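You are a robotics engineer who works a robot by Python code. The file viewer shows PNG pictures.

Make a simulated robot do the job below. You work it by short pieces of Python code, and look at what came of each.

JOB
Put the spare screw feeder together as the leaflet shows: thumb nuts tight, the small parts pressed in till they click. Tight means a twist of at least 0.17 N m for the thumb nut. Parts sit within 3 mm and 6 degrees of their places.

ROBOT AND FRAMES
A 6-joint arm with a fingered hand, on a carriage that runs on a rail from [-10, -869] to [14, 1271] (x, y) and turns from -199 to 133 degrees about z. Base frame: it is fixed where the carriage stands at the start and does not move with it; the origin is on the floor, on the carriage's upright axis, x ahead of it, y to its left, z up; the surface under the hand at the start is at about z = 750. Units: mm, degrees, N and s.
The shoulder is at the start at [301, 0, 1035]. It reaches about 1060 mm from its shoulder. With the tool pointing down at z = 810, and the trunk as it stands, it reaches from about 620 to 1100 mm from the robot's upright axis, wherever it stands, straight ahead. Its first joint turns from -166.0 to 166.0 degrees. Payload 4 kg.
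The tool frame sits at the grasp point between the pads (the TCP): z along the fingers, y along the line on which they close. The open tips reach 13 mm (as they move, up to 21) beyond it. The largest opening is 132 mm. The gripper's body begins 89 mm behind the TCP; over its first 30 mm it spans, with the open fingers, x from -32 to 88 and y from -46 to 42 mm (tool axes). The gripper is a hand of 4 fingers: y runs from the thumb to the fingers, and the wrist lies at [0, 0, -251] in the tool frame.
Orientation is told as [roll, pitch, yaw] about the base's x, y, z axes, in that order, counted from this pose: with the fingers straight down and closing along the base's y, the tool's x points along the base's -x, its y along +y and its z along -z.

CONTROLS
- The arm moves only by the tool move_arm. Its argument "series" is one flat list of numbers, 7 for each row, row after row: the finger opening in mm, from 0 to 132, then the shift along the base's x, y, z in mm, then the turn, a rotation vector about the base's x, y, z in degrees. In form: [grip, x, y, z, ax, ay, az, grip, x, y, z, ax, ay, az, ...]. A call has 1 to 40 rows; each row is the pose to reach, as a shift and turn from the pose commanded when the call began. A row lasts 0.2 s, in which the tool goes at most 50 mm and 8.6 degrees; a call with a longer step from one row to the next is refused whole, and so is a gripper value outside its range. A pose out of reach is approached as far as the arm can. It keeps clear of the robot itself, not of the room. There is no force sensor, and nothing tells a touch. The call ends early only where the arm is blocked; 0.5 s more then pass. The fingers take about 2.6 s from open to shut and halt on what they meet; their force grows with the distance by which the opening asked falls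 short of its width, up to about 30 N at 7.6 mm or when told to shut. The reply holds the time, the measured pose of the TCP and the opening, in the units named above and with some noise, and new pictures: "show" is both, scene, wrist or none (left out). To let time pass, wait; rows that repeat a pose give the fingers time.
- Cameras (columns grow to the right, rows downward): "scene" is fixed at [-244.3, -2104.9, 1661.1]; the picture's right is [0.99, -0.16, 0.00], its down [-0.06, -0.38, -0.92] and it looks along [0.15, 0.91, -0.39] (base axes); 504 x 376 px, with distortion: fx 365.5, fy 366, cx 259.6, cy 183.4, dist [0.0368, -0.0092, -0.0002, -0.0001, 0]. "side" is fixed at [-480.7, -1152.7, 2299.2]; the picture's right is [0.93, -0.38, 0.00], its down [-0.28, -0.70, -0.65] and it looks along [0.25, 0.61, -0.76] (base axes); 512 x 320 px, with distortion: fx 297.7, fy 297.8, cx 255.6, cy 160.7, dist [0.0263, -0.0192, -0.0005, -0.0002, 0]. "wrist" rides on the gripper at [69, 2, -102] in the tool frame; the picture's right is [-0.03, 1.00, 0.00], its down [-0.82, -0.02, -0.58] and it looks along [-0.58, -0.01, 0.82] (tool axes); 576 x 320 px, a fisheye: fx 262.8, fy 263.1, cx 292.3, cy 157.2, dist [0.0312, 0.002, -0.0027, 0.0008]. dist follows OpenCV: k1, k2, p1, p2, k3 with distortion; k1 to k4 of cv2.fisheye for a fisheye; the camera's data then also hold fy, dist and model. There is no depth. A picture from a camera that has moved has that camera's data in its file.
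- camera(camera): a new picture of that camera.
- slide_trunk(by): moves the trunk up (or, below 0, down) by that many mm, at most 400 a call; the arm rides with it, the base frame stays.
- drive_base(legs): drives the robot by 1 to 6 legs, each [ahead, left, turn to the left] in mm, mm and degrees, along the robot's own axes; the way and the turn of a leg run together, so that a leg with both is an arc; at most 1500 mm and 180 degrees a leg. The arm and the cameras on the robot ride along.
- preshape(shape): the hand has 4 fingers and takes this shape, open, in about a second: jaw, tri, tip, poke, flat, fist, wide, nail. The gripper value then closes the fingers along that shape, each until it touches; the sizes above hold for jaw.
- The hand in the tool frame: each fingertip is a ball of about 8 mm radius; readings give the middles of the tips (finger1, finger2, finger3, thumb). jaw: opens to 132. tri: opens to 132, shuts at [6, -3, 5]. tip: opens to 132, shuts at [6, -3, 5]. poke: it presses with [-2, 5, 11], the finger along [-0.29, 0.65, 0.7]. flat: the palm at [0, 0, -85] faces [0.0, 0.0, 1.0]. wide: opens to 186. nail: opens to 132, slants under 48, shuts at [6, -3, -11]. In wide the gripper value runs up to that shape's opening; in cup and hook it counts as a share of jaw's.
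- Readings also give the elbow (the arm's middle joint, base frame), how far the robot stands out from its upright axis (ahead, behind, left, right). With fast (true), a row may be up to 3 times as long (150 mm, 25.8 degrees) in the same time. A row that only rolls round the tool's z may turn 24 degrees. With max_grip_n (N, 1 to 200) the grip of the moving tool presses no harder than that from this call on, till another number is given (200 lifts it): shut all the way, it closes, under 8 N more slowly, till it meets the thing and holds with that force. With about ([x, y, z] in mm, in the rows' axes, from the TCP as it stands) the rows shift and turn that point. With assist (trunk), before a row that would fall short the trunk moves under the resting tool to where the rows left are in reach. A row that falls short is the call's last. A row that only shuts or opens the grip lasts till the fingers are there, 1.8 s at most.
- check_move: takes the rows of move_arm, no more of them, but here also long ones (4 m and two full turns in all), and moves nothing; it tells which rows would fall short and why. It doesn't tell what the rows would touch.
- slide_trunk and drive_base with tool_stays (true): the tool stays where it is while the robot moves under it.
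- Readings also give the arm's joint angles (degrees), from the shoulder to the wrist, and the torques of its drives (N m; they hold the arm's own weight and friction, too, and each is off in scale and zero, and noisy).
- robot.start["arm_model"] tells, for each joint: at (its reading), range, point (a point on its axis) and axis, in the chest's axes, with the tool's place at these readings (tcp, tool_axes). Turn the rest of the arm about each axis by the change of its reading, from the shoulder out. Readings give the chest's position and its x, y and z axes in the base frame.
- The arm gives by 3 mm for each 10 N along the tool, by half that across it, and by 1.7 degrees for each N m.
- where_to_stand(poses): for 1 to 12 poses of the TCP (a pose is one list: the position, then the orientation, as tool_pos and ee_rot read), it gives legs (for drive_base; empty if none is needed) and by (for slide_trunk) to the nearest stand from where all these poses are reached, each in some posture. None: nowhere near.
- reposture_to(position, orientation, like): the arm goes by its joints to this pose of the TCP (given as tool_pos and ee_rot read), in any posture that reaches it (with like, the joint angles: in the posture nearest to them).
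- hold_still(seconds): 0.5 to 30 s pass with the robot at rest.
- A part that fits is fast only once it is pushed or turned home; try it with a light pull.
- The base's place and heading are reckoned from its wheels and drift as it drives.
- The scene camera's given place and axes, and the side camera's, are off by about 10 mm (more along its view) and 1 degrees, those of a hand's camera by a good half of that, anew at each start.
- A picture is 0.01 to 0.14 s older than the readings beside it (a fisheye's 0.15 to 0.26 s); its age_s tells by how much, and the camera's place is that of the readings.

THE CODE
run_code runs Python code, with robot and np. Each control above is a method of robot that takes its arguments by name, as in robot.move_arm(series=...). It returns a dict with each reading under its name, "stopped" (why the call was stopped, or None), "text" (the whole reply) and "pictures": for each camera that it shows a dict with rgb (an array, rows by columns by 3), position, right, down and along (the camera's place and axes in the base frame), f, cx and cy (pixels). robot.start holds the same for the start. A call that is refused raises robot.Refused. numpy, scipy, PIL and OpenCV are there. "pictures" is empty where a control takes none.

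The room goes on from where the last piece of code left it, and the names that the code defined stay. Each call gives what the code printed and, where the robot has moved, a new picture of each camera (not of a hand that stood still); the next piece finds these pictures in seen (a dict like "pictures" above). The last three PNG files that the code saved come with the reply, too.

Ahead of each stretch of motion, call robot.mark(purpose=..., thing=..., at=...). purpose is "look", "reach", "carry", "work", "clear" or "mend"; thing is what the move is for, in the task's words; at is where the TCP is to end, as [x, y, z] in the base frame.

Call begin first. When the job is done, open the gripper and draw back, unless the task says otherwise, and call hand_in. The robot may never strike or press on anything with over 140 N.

Request:
begin()

```text
The code runs in /workdir/runs/start0.
t: 0.0
tool_pos: [598.8, -17.7, 1077.8]
ee_rot: [0.0, 0.1, 0.0]
grip_width: 131.9
shape: jaw
fingertips: [[18.7, 73.7, 5.2], [-18.1, 74.1, 4.6], [-17.6, -74.3, 5.0], [18.1, -74.3, 5.3]]
joint angles: [3.3, -13.2, 0.0, 129.0, 0.0, 64.2, -93.3]
joint torques: [0.15, -5.66, 0.19, -5.35, -0.04, 0.08, 0.01]
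elbow: [244.6, 2.6, 1453.9]
trunk travel left (down, up): [-350.0, 278.0]
robot x, y, heading: [-1.0, 0.5, 0.1]
stands out: [645.0, 300.0, 1503.0, 1100.0]
chest position: [301.6, 0.3, 1034.6]
chest axes: [[1.0, 0.0, 0.0], [0.0, 1.0, 0.0], [0.0, 0.0, 1.0]]
at 0 s; pictures: scene, wrist, side
```

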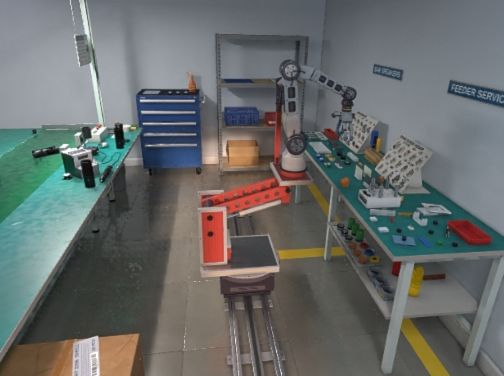

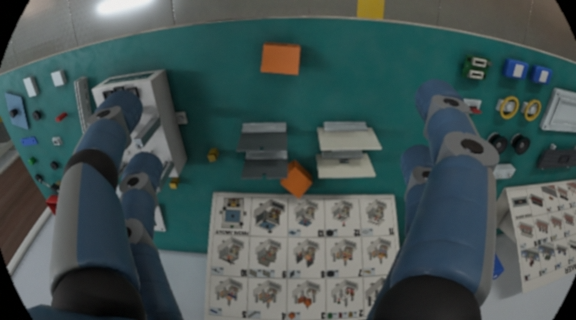

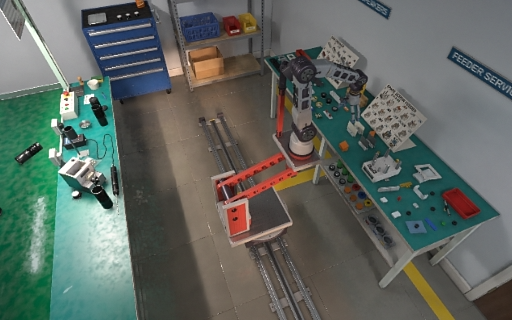

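```python
import cv2, os
from PIL import Image
print(robot.start.keys())
for k,v in robot.start.items():
    if k not in ('pictures','text'): print(k, v)
P=robot.start['pictures']
for k,p in P.items():
    print(k,{a:b for a,b in p.items() if a!='rgb'}, p['rgb'].shape)
def save(rgb,name,s=3,box=None):
    im=rgb
    if box is not None:
        x0,y0,x1,y1=box; im=rgb[y0:y1,x0:x1]
    im=cv2.resize(np.ascontiguousarray(im),None,fx=s,fy=s,interpolation=cv2.INTER_CUBIC)
    Image.fromarray(im).save(name)
save(P['wrist']['rgb'],'w.png',3)
save(P['scene']['rgb'],'s.png',6,(290,100,504,270))
save(P['side']['rgb'],'d.png',6,(290,30,504,260))
```

```text
dict_keys(['stopped', 'text', 't', 'tool_pos', 'ee_rot', 'grip_width', 'shape', 'fingertips', 'joint angles', 'joint torques', 'elbow', 'trunk travel left (down, up)', 'robot x, y, heading', 'stands out', 'chest position', 'chest axes', 'pictures', 'arm_model'])
stopped None
t 0.0
tool_pos [598.8, -17.7, 1077.8]
ee_rot [0.0, 0.1, 0.0]
grip_width 131.9
shape jaw
fingertips [[18.7, 73.7, 5.2], [-18.1, 74.1, 4.6], [-17.6, -74.3, 5.0], [18.1, -74.3, 5.3]]
joint angles [3.3, -13.2, 0.0, 129.0, 0.0, 64.2, -93.3]
joint torques [0.15, -5.66, 0.19, -5.35, -0.04, 0.08, 0.01]
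elbow [244.6, 2.6, 1453.9]
trunk travel left (down, up) [-350.0, 278.0]
robot x, y, heading [-1.0, 0.5, 0.1]
stands out [645.0, 300.0, 1503.0, 1100.0]
chest position [301.6, 0.3, 1034.6]
chest axes [[1.0, 0.0, 0.0], [0.0, 1.0, 0.0], [0.0, 0.0, 1.0]]
arm_model {'at': [3.31, -13.2, 0.0, 129.03, 0.0, 64.17, -93.31], 'range': [[-164.0, 164.0], [-84.0, 118.0], [0.0, 0.0], [2.0, 147.0], [-164.0, 164.0], [-115.0, 115.0], [-172.0, 172.0]], 'point': [[0.0, 0.0, -162.5], [0.0, 0.0, 0.0], [-29.0, 1.7, 123.8], [-57.7, 3.3, 421.9], [67.8, -3.9, 405.6], [297.6, -17.2, 294.2], [297.6, -17.2, 224.2]], 'axis': [[0.0, 0.0, -1.0], [0.0578, 0.9983, 0.0], [0.0, 0.0, 0.0], [0.0578, 0.9983, 0.0], [0.8986, -0.052, -0.4357], [0.0578, 0.9983, 0.0], [0.0, 0.0, -1.0]], 'slides': [False, False, False, False, False, False, False], 'tcp': [297.6, -17.2, 42.8], 'tool_axes': [[-1.0, 0.0, 0.0], [0.0, 1.0, 0.0], [0.0, 0.0, -1.0]]}
scene {'position': array([ -244.3, -2104.9,  1661.1]), 'right': array([ 0.9868, -0.1621,  0.    ]), 'down': array([-0.0629, -0.3831, -0.9215]), 'along': array([ 0.1493,  0.9094, -0.3883]), 'f': 365.5, 'cx': 259.6, 'cy': 183.4, 'fy': 366.0, 'dist': array([ 0.0368, -0.0092, -0.0002, -0.0001,  0.    ]), 'model': 'radial', 'age_s': 0.037} (376, 504, 3)
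wrist {'position': array([ 529.4,  -16.2, 1179. ]), 'right': array([2.470e-02, 9.997e-01, 9.000e-04]), 'down': array([ 0.8148, -0.0206,  0.5795]), 'along': array([ 0.5793, -0.0136, -0.815 ]), 'f': 262.8, 'cx': 292.3, 'cy': 157.2, 'fy': 263.1, 'dist': array([ 0.0312,  0.002 , -0.0027,  0.0008]), 'model': 'fisheye', 'age_s': 0.227} (320, 576, 3)
side {'position': array([ -480.7, -1152.7,  2299.2]), 'right': array([ 0.9265, -0.3763,  0.    ]), 'down': array([-0.2848, -0.7011, -0.6537]), 'along': array([ 0.246 ,  0.6057, -0.7568]), 'f': 297.7, 'cx': 255.6, 'cy': 160.7, 'fy': 297.8, 'dist': array([ 0.0263, -0.0192, -0.0005, -0.0002,  0.    ]), 'model': 'radial', 'age_s': 0.044} (320, 512, 3)
at 0 s; pictures: w.png, s.png, d.png
```

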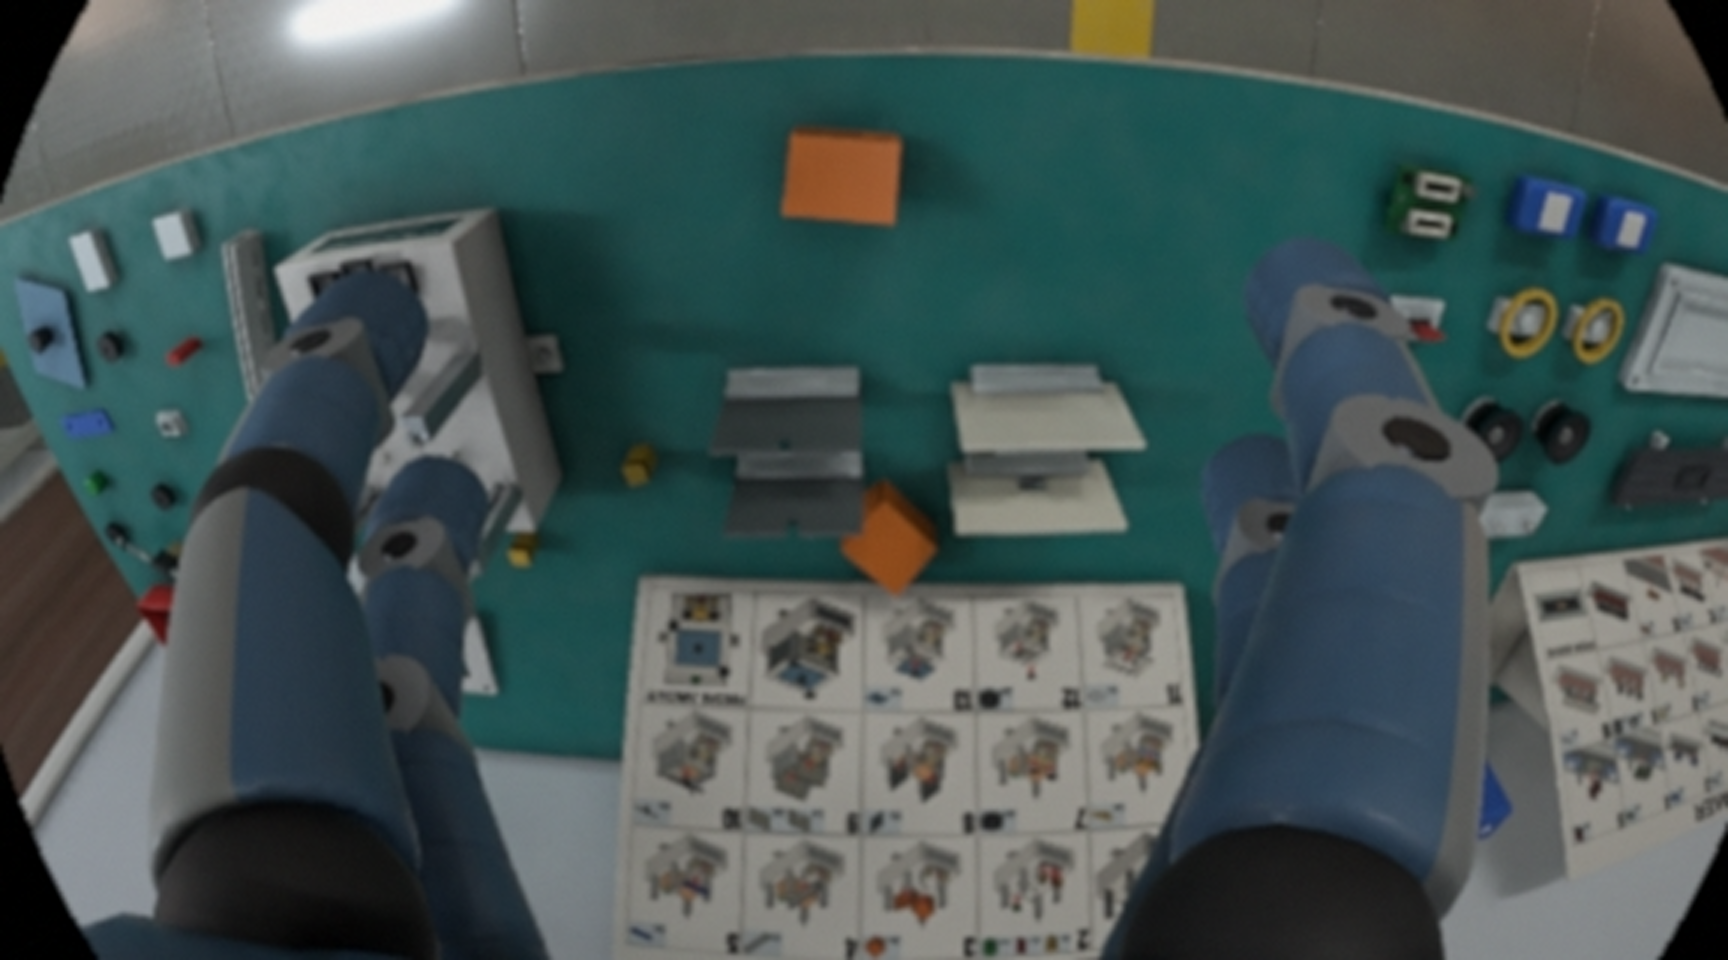

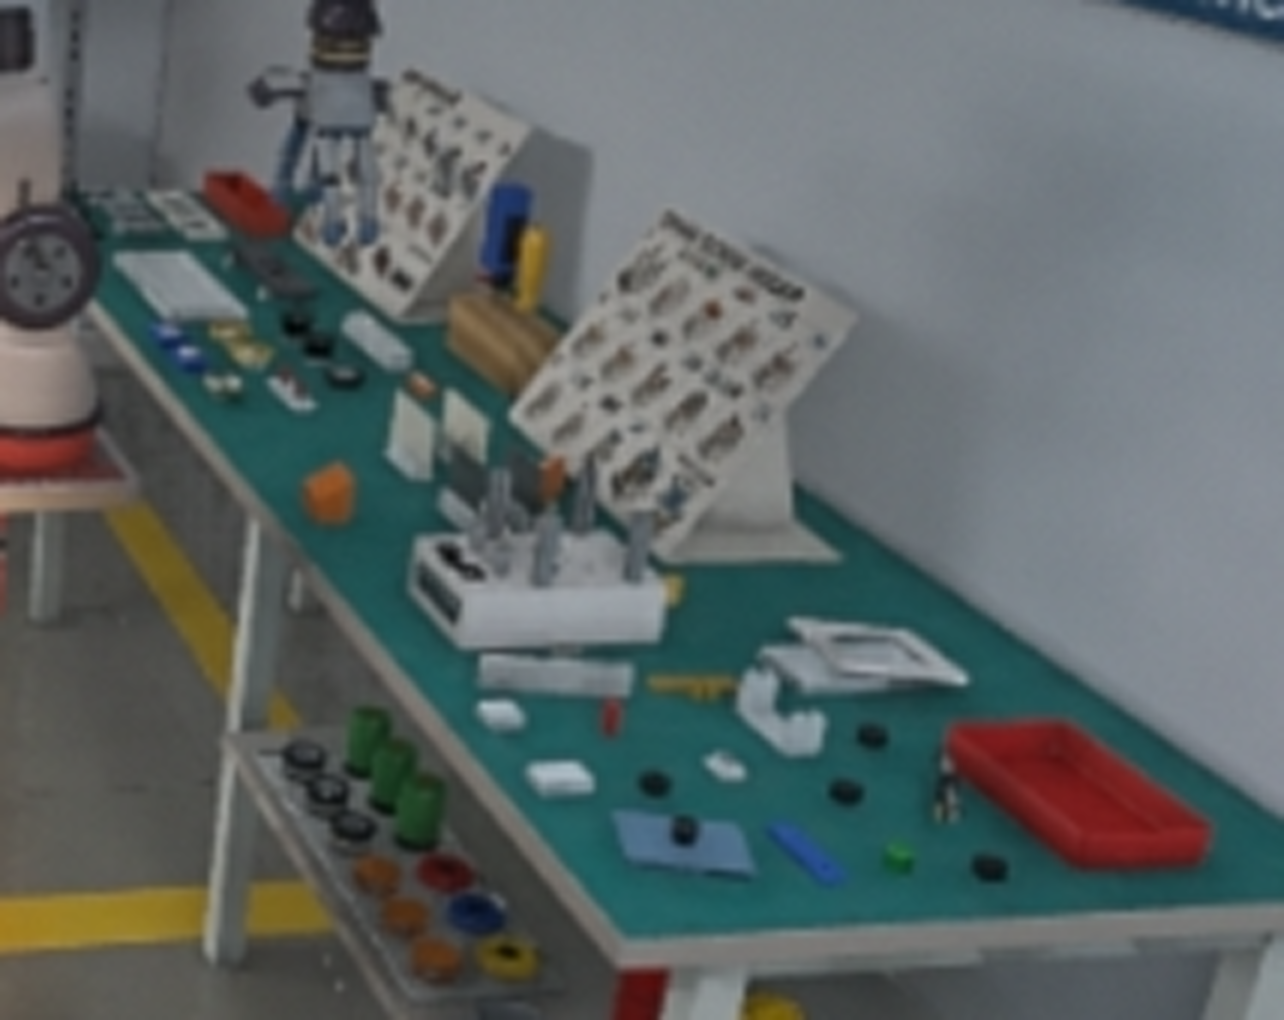

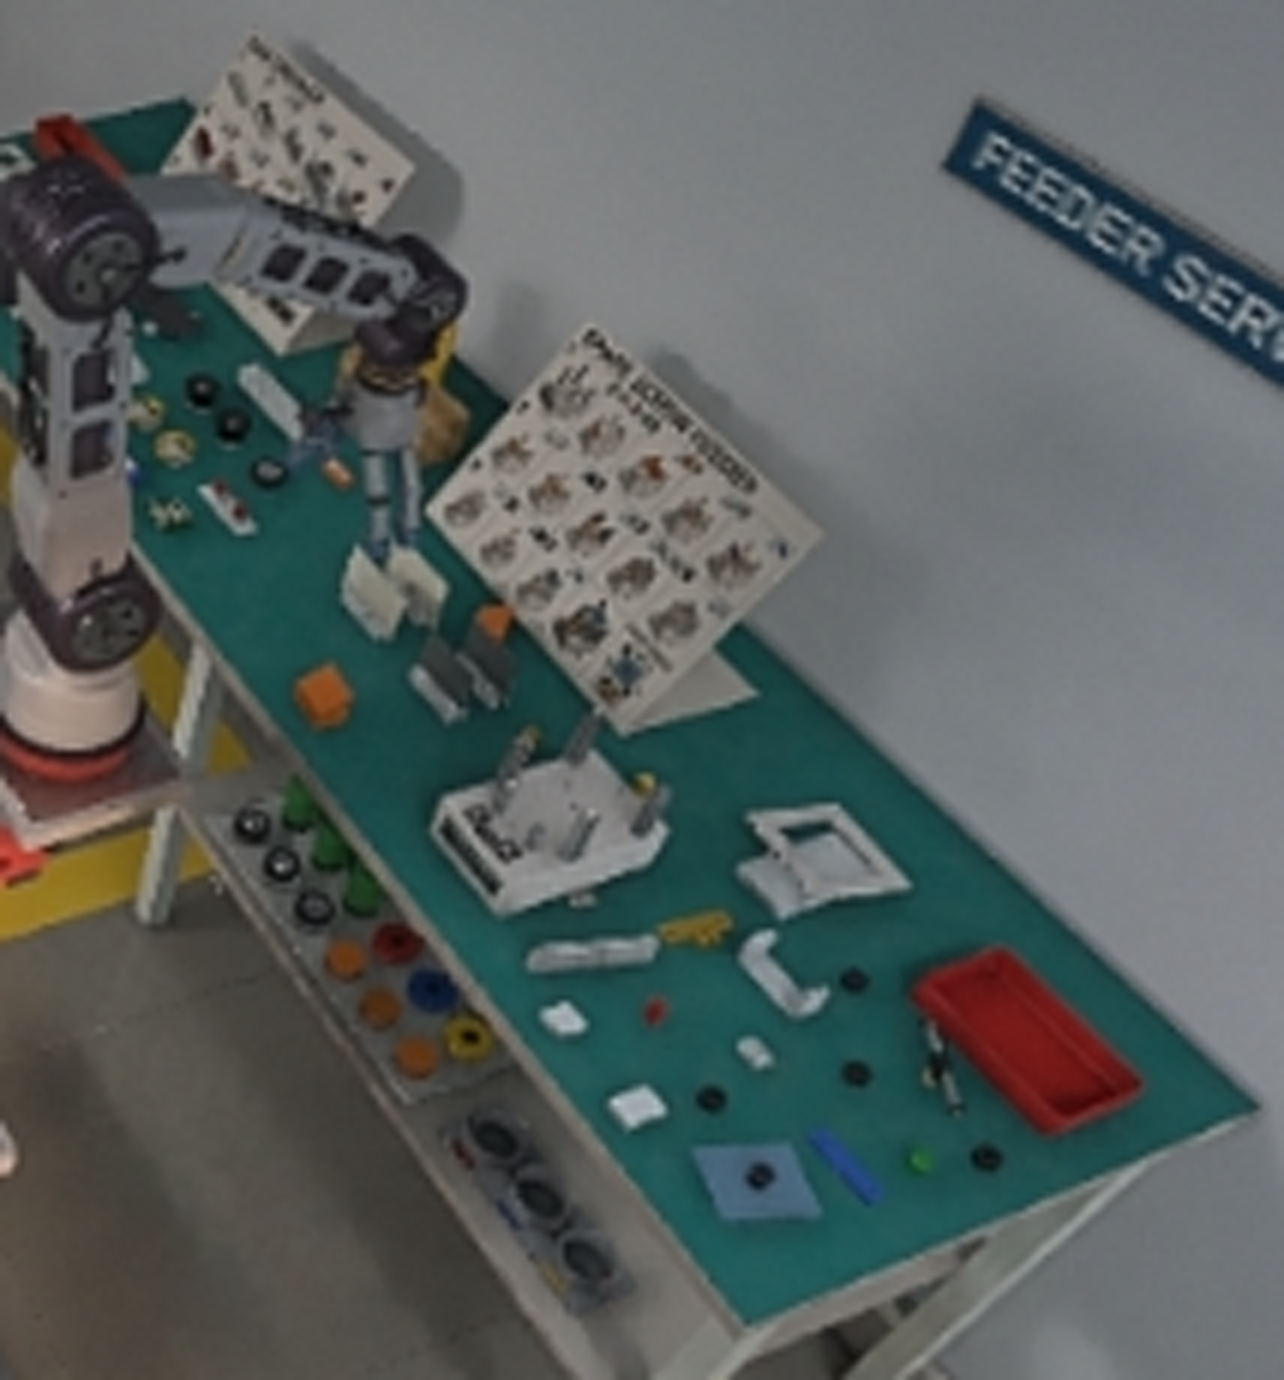

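```python
from scipy.spatial.transform import Rotation as Rot
import pickle, time
def camR(p): return np.array([p['right'],p['down'],p['along']],float)
def proj(p,X):
    X=np.asarray(X,float); sh=X.shape[:-1]
    c=(X.reshape(-1,3)-p['position'])@camR(p).T
    d=p['dist']
    if p['model']=='fisheye':
        r=np.hypot(c[:,0],c[:,1]); th=np.arctan2(r,c[:,2])
        td=th*(1+d[0]*th**2+d[1]*th**4+d[2]*th**6+d[3]*th**8)
        s=td/np.maximum(r,1e-9); u=c[:,0]*s; v=c[:,1]*s
    else:
        x=c[:,0]/c[:,2]; y=c[:,1]/c[:,2]; r2=x*x+y*y
        k=1+d[0]*r2+d[1]*r2**2+d[4]*r2**3
        u=x*k+2*d[2]*x*y+d[3]*(r2+2*x*x); v=y*k+d[2]*(r2+2*y*y)+2*d[3]*x*y
    return np.stack([p['f']*u+p['cx'],p['fy']*v+p['cy']],-1).reshape(sh+(2,))
def ray(p,uv):
    uv=np.asarray(uv,float); sh=uv.shape[:-1]; uv=uv.reshape(-1,2)
    u=(uv[:,0]-p['cx'])/p['f']; v=(uv[:,1]-p['cy'])/p['fy']; d=p['dist']
    if p['model']=='fisheye':
        td=np.hypot(u,v); th=td.copy()
        for _ in range(12): th=td/(1+d[0]*th**2+d[1]*th**4+d[2]*th**6+d[3]*th**8)
        s=np.sin(th)/np.maximum(td,1e-9); c=np.stack([u*s,v*s,np.cos(th)],-1)
    else:
        x=u.copy();y=v.copy()
        for _ in range(12):
            r2=x*x+y*y;k=1+d[0]*r2+d[1]*r2**2+d[4]*r2**3
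            x=(u-2*d[2]*x*y-d[3]*(r2+2*x*x))/k; y=(v-d[2]*(r2+2*y*y)-2*d[3]*x*y)/k
        c=np.stack([x,y,np.ones_like(x)],-1); c/=np.linalg.norm(c,axis=1,keepdims=True)
    return (c@camR(p)).reshape(sh+(3,))
def onz(p,uv,z):
    r=ray(p,uv); t=(z-p['position'][2])/r[...,2]
    return p['position']+r*t[...,None]
def tri(obs):
    A=np.zeros((3,3));b=np.zeros(3)
    for p,uv in obs:
        r=ray(p,uv); M=np.eye(3)-np.outer(r,r); A+=M; b+=M@p['position']
    X=np.linalg.solve(A,b)
    return X,[np.round(proj(p,X)-uv,1) for p,uv in obs]
def snap(cam='wrist',n=6):
    ps=[robot.camera(camera=cam)['pictures'][cam] for _ in range(n)]
    p=dict(ps[-1]); p['rgb']=np.mean([q['rgb'].astype(np.float32) for q in ps],0)
    for k in ('position','right','down','along'): p[k]=np.mean([q[k] for q in ps],0)
    return p
def u8(a): return np.clip(a,0,255).astype(np.uint8)
def save(rgb,name,s=3,box=None,gain=1.0,sharp=0,rot=False):
    im=np.asarray(rgb,np.float32)
    if box is not None:
        x0,y0,x1,y1=box; im=im[y0:y1,x0:x1]
    if sharp: im=im+sharp*(im-cv2.GaussianBlur(im,(0,0),1.2))
    im=cv2.resize(np.ascontiguousarray(im),None,fx=s,fy=s,interpolation=cv2.INTER_CUBIC)*gain
    if rot: im=im[::-1,::-1]
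    Image.fromarray(u8(im)).save(name)
np.set_printoptions(precision=2,suppress=True,linewidth=160)
W0=snap('wrist',8); S0=snap('scene',8); D0=snap('side',8)
r=robot.camera(camera='wrist'); print(r['text'])
f3=lambda x,y:((x+.5)/3-.5,(y+.5)/3-.5)
fd=lambda x,y:((x+.5)/6-.5+290,(y+.5)/6-.5+30)
fs=lambda x,y:((x+.5)/6-.5+290,(y+.5)/6-.5+100)
print('leaf bl',tri([(W0,f3(1185,586)),(D0,fd(427,512)),(S0,fs(510,413))]))
print('leaf br',tri([(W0,f3(640,577)),(D0,fd(622,733)),(S0,fs(657,555))]))
print('leaf tl',tri([(D0,fd(588,322)),(S0,fs(667,208))]))
print('leaf tr',tri([(D0,fd(823,532)),(S0,fs(857,318))]))
print('green',tri([(W0,f3(95,482)),(D0,fd(920,1160)),(S0,fs(898,857))]))
print('orange',tri([(W0,f3(843,176)),(D0,fd(324,690)),(S0,fs(332,485))]))
print(onz(W0,np.array([f3(1185,586),f3(640,577),f3(900,52)]),750))
save(W0['rgb'],'w.png',7,(195,185,410,320),1.3,1.0,True)
```

```text
taken
leaf bl (array([990.61, 237.36, 720.33]), [array([0.7, 3.1]), array([-0.5,  0.7]), array([-0.2,  0.2])])
leaf br (array([ 940.02, -207.64,  742.68]), [array([1.8, 1.8]), array([-0.9,  1.8]), array([ 0.6, -1.4])])
leaf tl (array([1169.53,  257.5 ,  964.18]), [array([-0.4,  0.1]), array([ 0.3, -0.1])])
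leaf tr (array([1140.72, -173.36,  969.7 ]), [array([-1.1,  0.5]), array([ 1.1, -0.6])])
green (array([ 826.82, -775.47,  753.36]), [array([2.2, 0.8]), array([-0.9,  2.9]), array([ 0.6, -3.3])])
orange (array([643.99, -35.18, 767.54]), [array([1.2, 7.7]), array([-0.2,  1.6]), array([-1.4, -1. ])])
[[ 950.27  216.51  750.  ]
 [ 927.52 -207.58  750.  ]
 [ 568.26   -5.37  750.  ]]
at 0 s; pictures: w.png
```

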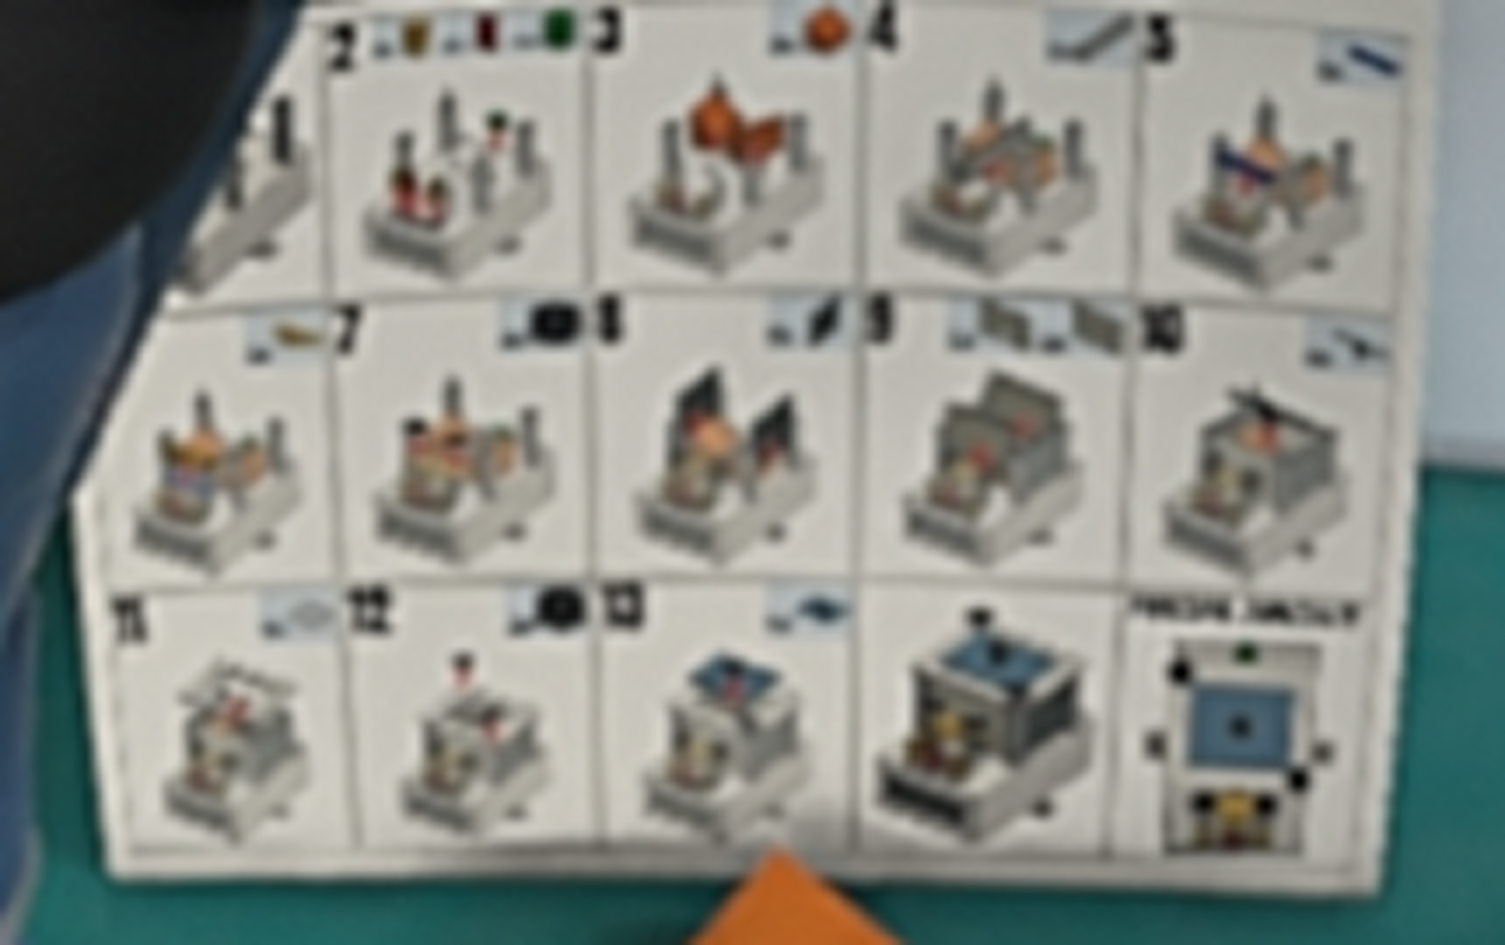

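```python
R0=np.diag([-1.,1,-1])
def Rof(e): return Rot.from_euler('xyz',e,degrees=True).as_matrix()@R0
def eof(R): return Rot.from_matrix(R@R0).as_euler('xyz',degrees=True)
def Rz(a): return Rot.from_euler('z',a,degrees=True).as_matrix()
def Rx(a): return Rot.from_euler('x',a,degrees=True).as_matrix()
def Ry(a): return Rot.from_euler('y',a,degrees=True).as_matrix()
A=lambda *a: np.array(a[0] if len(a)==1 else a,float)
C={'p':A(598.6,-17.3,1077.5),'R':Rof([0,0,0]),'g':132.}
LAST={'r':robot.start}
LOG=[]
def brief(r):
    print('t',r['t'],'pos',r['tool_pos'],'rot',r['ee_rot'],'grip',r['grip_width'],'stop',r['stopped'],'| cmd',C['p'].round(1),eof(C['R']).round(1))
def rows_of(poses):
    s=[]
    for p,R,g in poses:
        s+=[float(g)]+list(map(float,p-C['p']))+list(map(float,Rot.from_matrix(R@C['R'].T).as_rotvec(degrees=True)))
    return s
def path(wps,v=40,w=7.5,blend=25,ease=True):
    # wps: list of (p,R,g); None keeps the value. Smoothly blended, eased rows.
    P=[C['p']];Rs=[C['R']];G=[C['g']]
    for p,R,g in wps:
        P.append(P[-1] if p is None else A(p)); Rs.append(Rs[-1] if R is None else R); G.append(G[-1] if g is None else g)
    T=[0]
    for i in range(1,len(P)):
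        a=np.degrees(Rot.from_matrix(Rs[i]@Rs[i-1].T).magnitude())
        T.append(T[-1]+max(np.linalg.norm(P[i]-P[i-1])/v,a/w,abs(G[i]-G[i-1])/11,1e-3))
    T=np.array(T); tot=T[-1]
    from scipy.spatial.transform import Slerp
    sl=Slerp(T,Rot.from_matrix(np.array(Rs))); P=np.array(P)
    ramp=min(2.0,tot) if ease else 0
    n=max(1,int(np.ceil(tot+ramp))); tt=np.linspace(0,n,n*20+1)
    vel=np.minimum(1,np.minimum(tt,n-tt)/ramp) if ramp>0 else np.ones_like(tt)
    s=np.concatenate([[0],np.cumsum((vel[1:]+vel[:-1])/2)]); s=(s/s[-1]*tot)[20::20]; s[-1]=tot
    out=[]
    for t in s:
        h=min(blend/v,t,tot-t); ts=np.clip(t+np.linspace(-h,h,9),0,tot)
        p=np.array([np.interp(ts,T,P[:,k]).mean() for k in range(3)])
        out.append((p,sl(min(t,tot)).as_matrix(),float(np.interp(t,T,G))))
    return out
def run(poses,quiet=False,**kw):
    for i in range(0,len(poses),40):
        ch=poses[i:i+40]
        r=robot.move_arm(series=rows_of(ch),**kw); LAST['r']=r
        C['p'],C['R'],C['g']=ch[-1][0].copy(),ch[-1][1].copy(),ch[-1][2]
        LOG.append((C['p'].copy(),C['R'].copy(),r))
        if r['stopped']:
            print('STOPPED',r['text']); C['p']=A(r['tool_pos']); C['R']=Rof(r['ee_rot']); break
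    if not quiet: brief(r)
    return r
def go(wps,v=40,w=7.5,blend=25,ease=True,quiet=False,**kw):
    return run(path(wps,v,w,blend,ease),quiet,**kw)
def chk(wps):
    P=[];p0,Rr,g0=C['p'],C['R'],C['g']
    for p,R,g in wps:
        p0=p0 if p is None else A(p); Rr=Rr if R is None else R; P.append((p0,Rr,g0))
    print(robot.check_move(series=rows_of(P))['text'])
V={}
def look(name,n=6):
    p=snap('wrist',n); r=LAST['r']; p['tp']=A(r['tool_pos']); p['tR']=Rof(r['ee_rot']); p['cp']=C['p'].copy(); p['cR']=C['R'].copy(); p['tips']=r['fingertips']; p['gw']=r['grip_width']; p['j']=r['joint angles']
    V[name]=p; return p
V['w0']=W0
chk([((985,140,960),Rof([0,0,0]),None),((975,-90,960),None,None),((940,-90,900),None,None)])
robot.mark(purpose='look',thing='leaflet',at=[985,150,965])
r=go([((985,150,965),Rof([0,0,0]),132)])
print(r['text'])
p=look('L1'); save(p['rgb'],'w.png',3,None,1.2,0.7,True)
```

```text
every row is in reach
fingertips at the last pose, as now bent (base frame): [[922.0, -16.0, 895.0], [958.0, -16.0, 895.0], [958.0, -164.0, 895.0], [922.0, -164.0, 895.0]]
t 3.0 pos [983.7, 150.7, 964.4] rot [0.0, 0.2, 0.0] grip 131.9 stop None | cmd [985. 150. 965.] [0. 0. 0.]
t: 3.0
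tool_pos: [983.7, 150.7, 964.4]
ee_rot: [0.0, 0.2, 0.0]
grip_width: 131.9
shape: jaw
fingertips: [[18.7, 73.7, 5.2], [-18.1, 74.1, 4.6], [-17.6, -74.3, 5.0], [18.1, -74.3, 5.3]]
joint angles: [-12.4, 45.8, 0.0, 63.3, 0.0, 71.0, -77.6]
joint torques: [0.11, -27.2, 0.13, -5.48, -0.01, 0.08, 0.01]
elbow: [622.8, 72.2, 1303.5]
joints allow a turn about the tool's z of: [250.0, -90.0]
trunk travel left (down, up): [-350.0, 278.0]
robot x, y, heading: [-1.0, 0.5, 0.1]
stands out: [1034.0, 300.0, 1503.0, 1100.0]
chest position: [301.5, 0.3, 1034.6]
chest axes: [[1.0, 0.0, 0.0], [0.0, 1.0, 0.0], [0.0, 0.0, 1.0]]
at 3 s; pictures: scene, wrist, side, w.png
```

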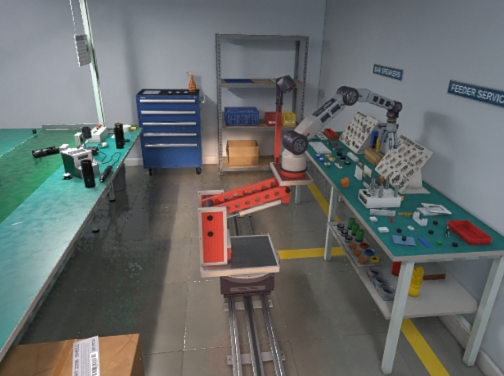

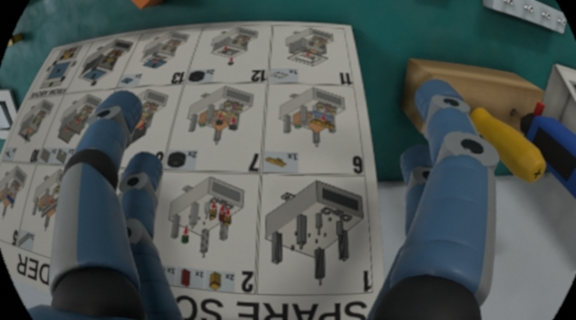

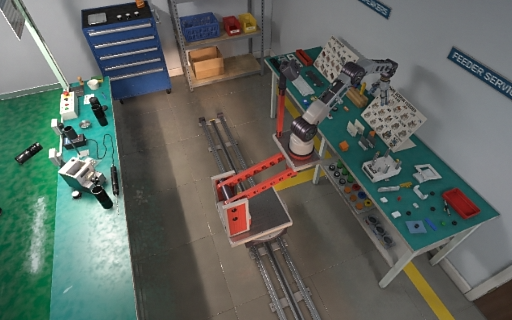

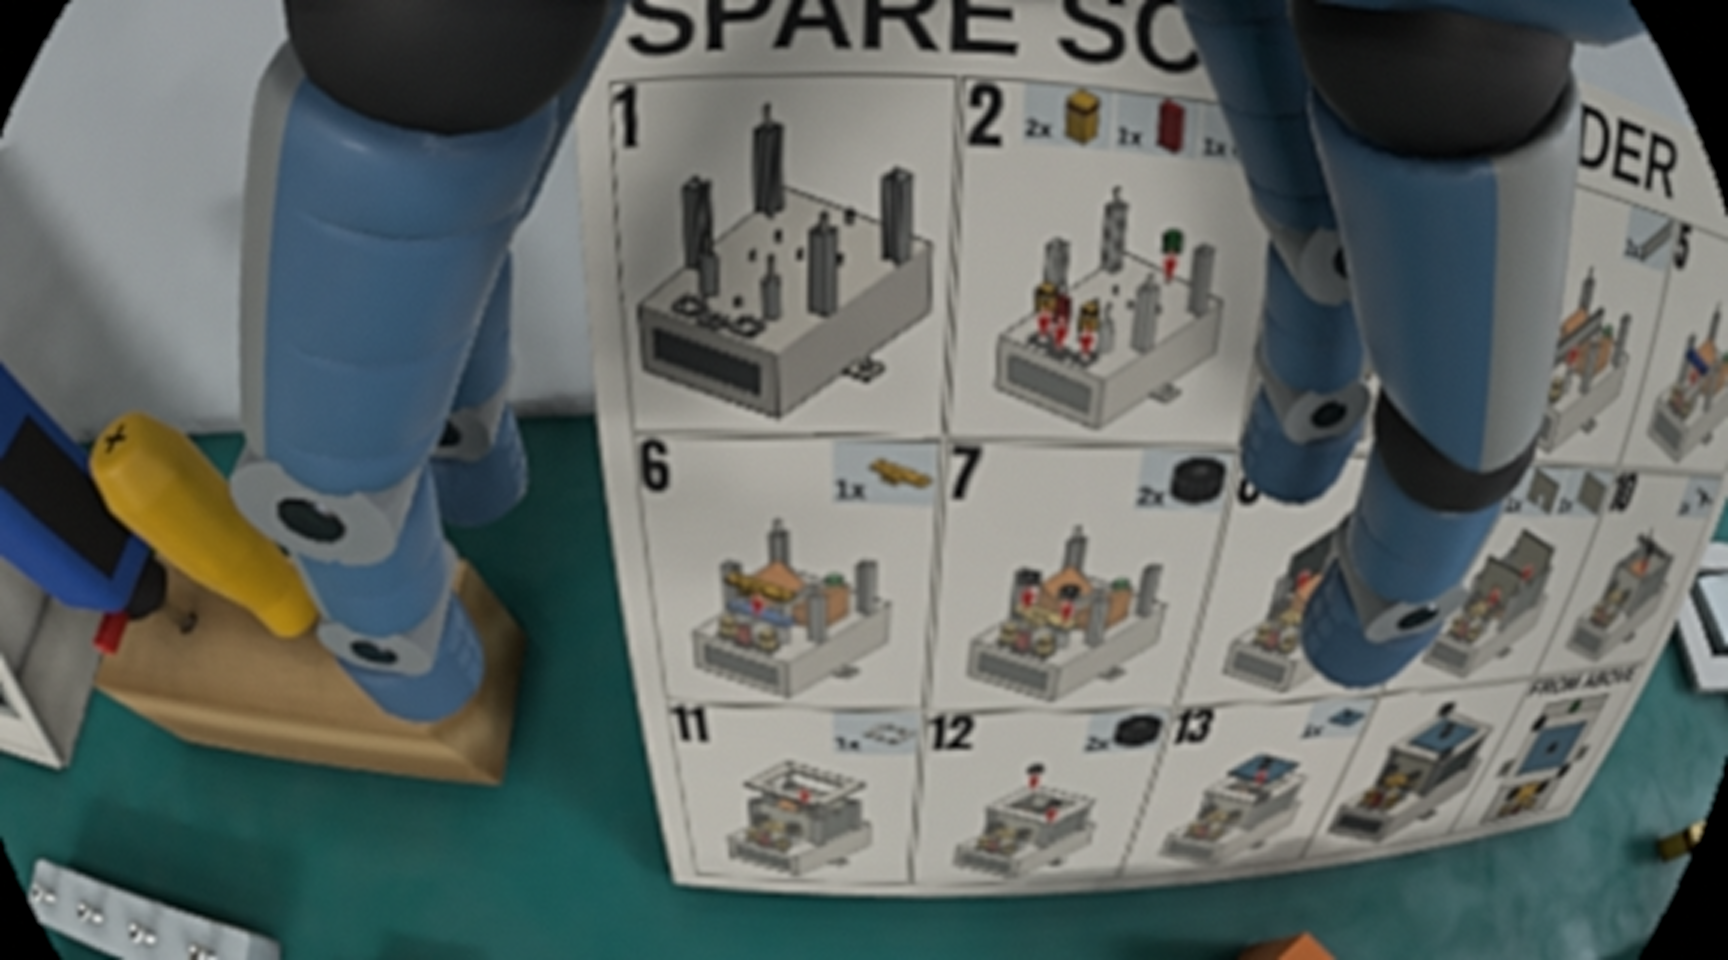

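```python
def px(X,Y,s=3,box=(0,0,576,320),rot=False):
    x0,y0,x1,y1=box
    if rot: X=(x1-x0)*s-1-X; Y=(y1-y0)*s-1-Y
    return A(x0+(X+.5)/s-.5,y0+(Y+.5)/s-.5)
a=[(341,588),(598,583),(330,305),(591,297),(105,592),(110,878),(1380,892)]
b=[(922,709),(1172,704),(942,437),(1237,443),(668,703),(675,885),(1572,815)]
pts=[]
for i,j in zip(a,b):
    X,e=tri([(V['w0'],px(*i,7,(195,185,410,320),True)),(V['L1'],px(*j,3,rot=True))]); pts.append(X); print(X,e)
pts=np.array(pts); c=pts.mean(0); n=np.linalg.svd(pts-c)[2][2]; n*=np.sign(n[2]); print(c,n,(pts-c)@n)
LN=n; LU=pts[6]-pts[5]; LU-=n*(LU@n); LU/=np.linalg.norm(LU); LV=np.cross(n,LU); LO=pts[5]-n*((pts[5]-c)@n)
print(LU,LV,LO, (pts-LO)@np.array([LU,LV]).T)
def rect(p,O,U,Vv,ur,vr,s):
    u=np.arange(ur[0],ur[1],1/s); v=np.arange(vr[1],vr[0],-1/s)
    X=O+u[None,:,None]*U+v[:,None,None]*Vv
    m=proj(p,X).astype(np.float32)
    return cv2.remap(np.asarray(p['rgb'],np.float32),m[...,0],m[...,1],cv2.INTER_CUBIC)
def sharpen(p,k=1.0,sg=1.0):
    q=dict(p); im=np.asarray(p['rgb'],np.float32); q['rgb']=im+k*(im-cv2.GaussianBlur(im,(0,0),sg)); return q
def put(im,name,gain=1.0): Image.fromarray(u8(im*gain)).save(name)
put(rect(sharpen(V['L1']),LO,LU,LV,(0,190),(85,270),7),'a.png',1.3)
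print('cam dist',(V['L1']['position']-LO)@LN)
```

```text
[998.39 125.15 825.21] [array([ 0., -0.]), array([-0.1,  0. ])]
[993.74  41.56 826.01] [array([-0.2,  0.1]), array([ 0.4, -0.3])]
[1046.37  122.98  902.25] [array([-0.2,  0.2]), array([ 0.5, -0.5])]
[1040.2    39.69  904.11] [array([-0.5,  0.9]), array([ 1.5, -2.1])]
[1000.05  205.46  829.54] [array([ 0.2, -0. ]), array([-0.5,  0.2])]
[952.19 217.36 744.21] [array([ 0.4, -0.1]), array([-0.8,  0.2])]
[ 926.23 -209.32  753.14] [array([-0.4,  0.5]), array([ 0.7, -0.7])]
[993.88  77.55 826.35] [-0.84  0.06  0.54] [-1.66 -2.14 -0.76  0.63  3.9  -1.    1.03]
[-0.06 -1.    0.02] [ 0.54 -0.02  0.84] [951.35 217.42 744.75] [[ 90.91  94.51]
 [174.63  93.94]
 [ 91.77 185.29]
 [175.29 184.79]
 [ 10.72  97.84]
 [  0.     0.  ]
 [427.55   0.  ]]
cam dist 198.5340919066108
at 3 s; pictures: a.png
```

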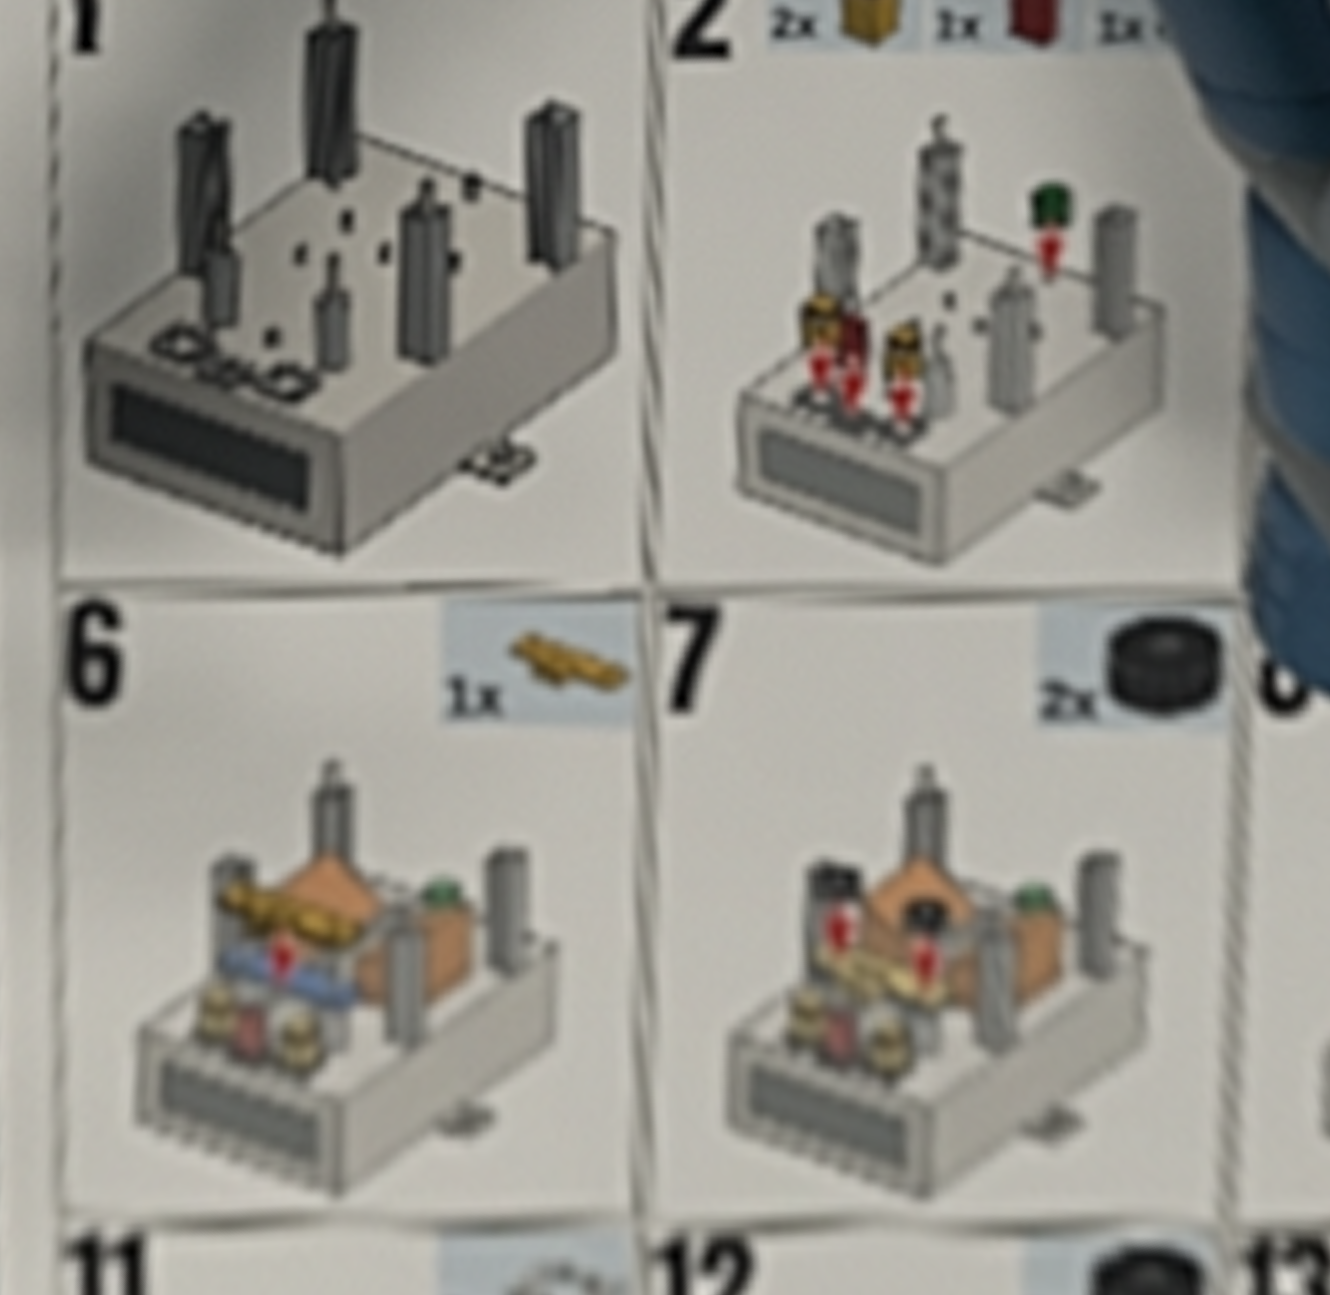

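```python
CAM=A(69,2,-102)
def leafpose(u,v,d,pitch):
    R=Rof([0,-pitch,-3.5]); cam=LO+u*LU+v*LV+d*LN
    p=cam-R@CAM
    cl=min(((p+R@A(x,y,z))-LO)@LN for x in(-27,27) for y in(-105,105) for z in(-5,))
    return p,R,cl
for a in [(130,200,148,38),(130,85,160,25),(290,85,160,25),(250,200,148,38),(350,200,148,38)]:
    p,R,cl=leafpose(*a); print(a,p,cl)
robot.mark(purpose='look',thing='leaflet',at=list(leafpose(130,200,150,38)[0]))
r=robot.preshape(shape='wide'); print(r['fingertips'],r['grip_width']); C['g']=186.
p,R,cl=leafpose(130,200,150,38)
chk([(p,R,None)])
r=go([(p,R,None)])
p=look('L2'); put(rect(sharpen(p),LO,LU,LV,(5,265),(130,285),6.5),'a.png',1.3)
```

```text
(130, 200, 148, 38) [1043.78   84.02  957.4 ] 23.864953020684425
(130, 85, 160, 25) [960.37  87.15 841.5 ] 25.9535315647287
(290, 85, 160, 25) [951.29 -72.57 844.43] 25.953531564728664
(250, 200, 148, 38) [1036.98  -35.76  959.6 ] 23.864953020684496
(350, 200, 148, 38) [1031.31 -135.59  961.43] 23.864953020684368
[[18.2, 102.3, -12.2], [-18.0, 102.4, -11.8], [-18.4, -101.5, -12.4], [18.1, -99.9, -13.4]] 185.8
every row is in reach
fingertips at the last pose, as now bent (base frame): [[1027.0, 187.0, 957.0], [1055.0, 186.0, 979.0], [1042.0, -18.0, 979.0], [1013.0, -15.0, 959.0]]
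t 6.0 pos [1041.8, 85.0, 959.9] rot [-0.4, -38.1, -3.3] grip 184.7 stop None | cmd [1042.1   84.1  958.5] [  0.  -38.   -3.5]
at 6 s; pictures: scene, wrist, side, a.png
```

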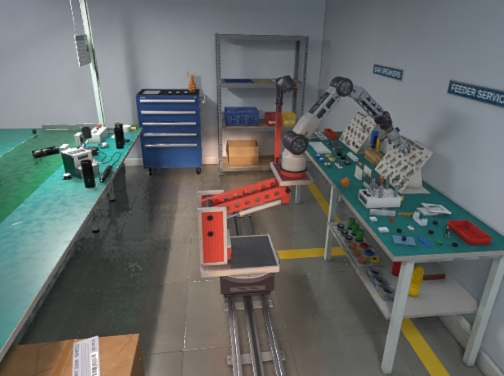

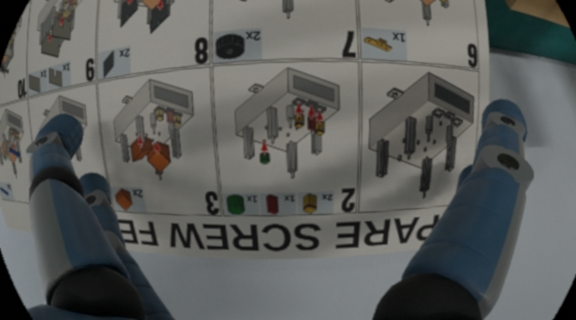

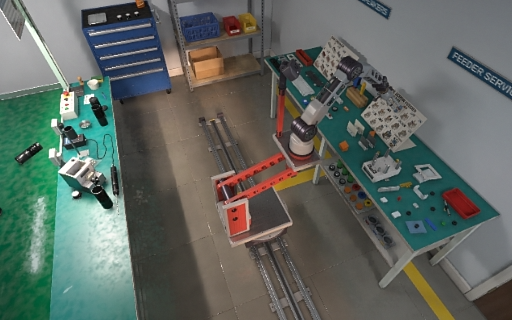

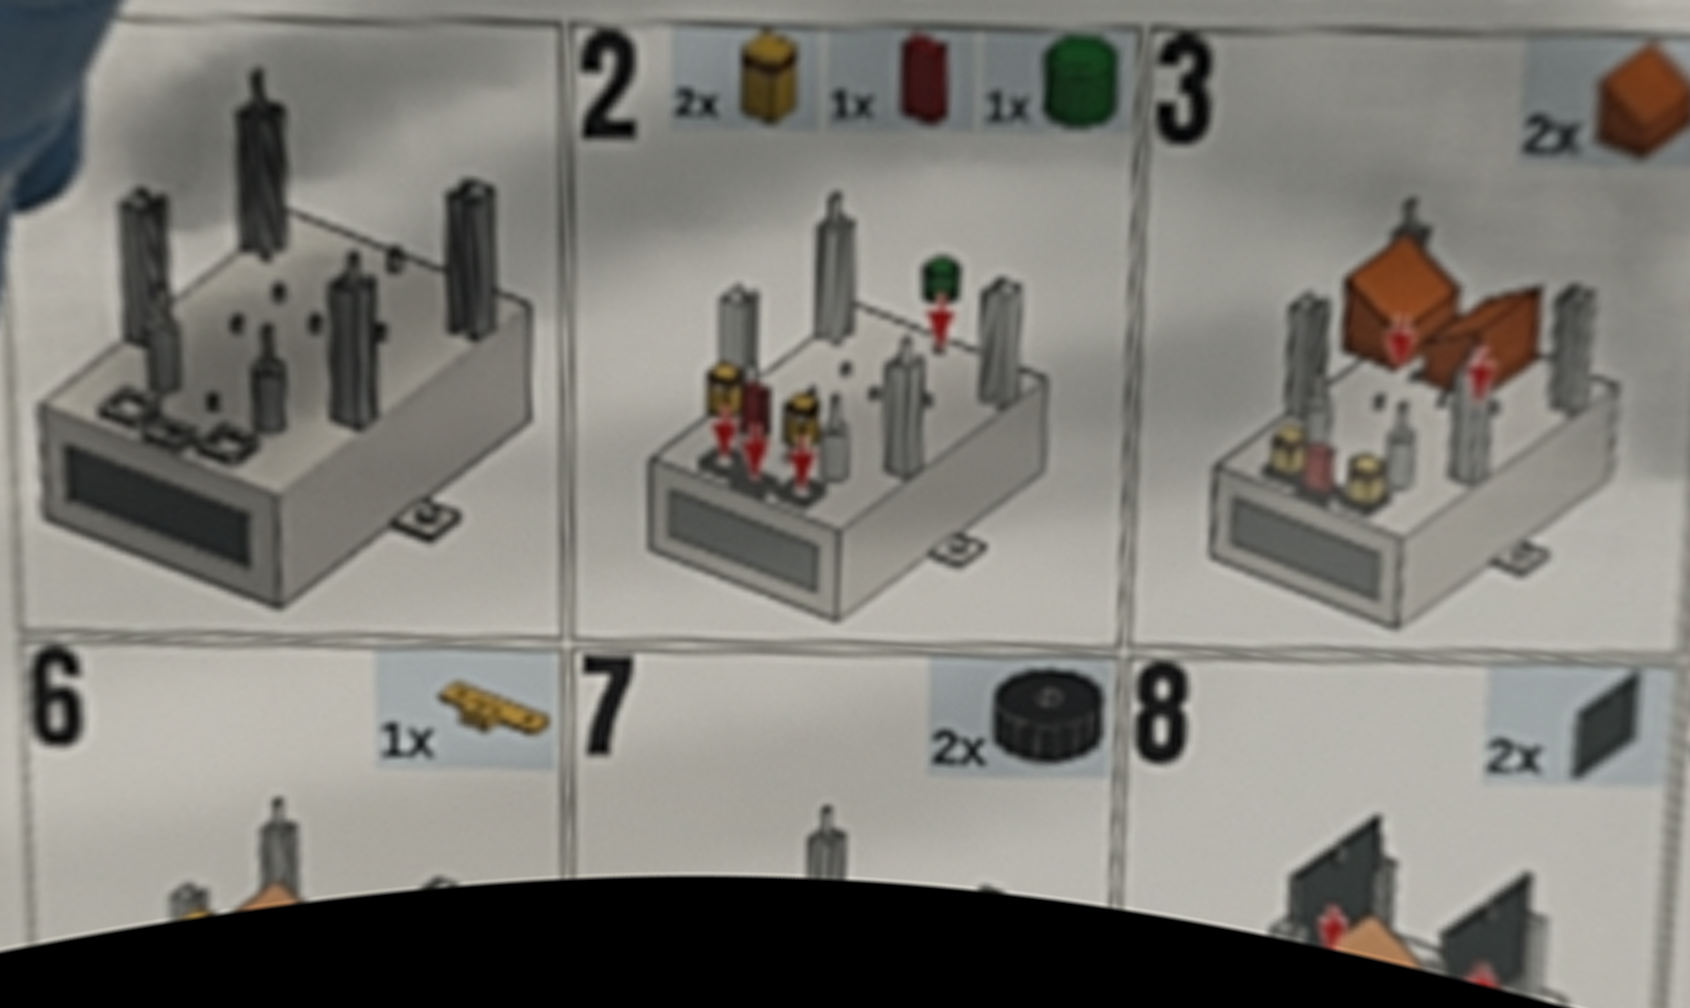

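```python
p,R,cl=leafpose(135,95,155,24); print(p,cl)
robot.mark(purpose='look',thing='leaflet',at=list(p))
r=go([(p,R,None)])
p=look('L3'); put(rect(sharpen(p),LO,LU,LV,(5,265),(90,190),7),'a.png',1.3); put(rect(sharpen(p),LO,LU,LV,(5,265),(0,100),7),'b.png',1.3)
```

```text
[968.55  81.79 845.5 ] 20.470114277212154
t 7.6 pos [968.7, 82.8, 844.1] rot [0.2, -24.0, -3.6] grip 184.7 stop None | cmd [968.5  81.8 845.5] [  0.  -24.   -3.5]
at 8 s; pictures: scene, wrist, side, a.png, b.png
```

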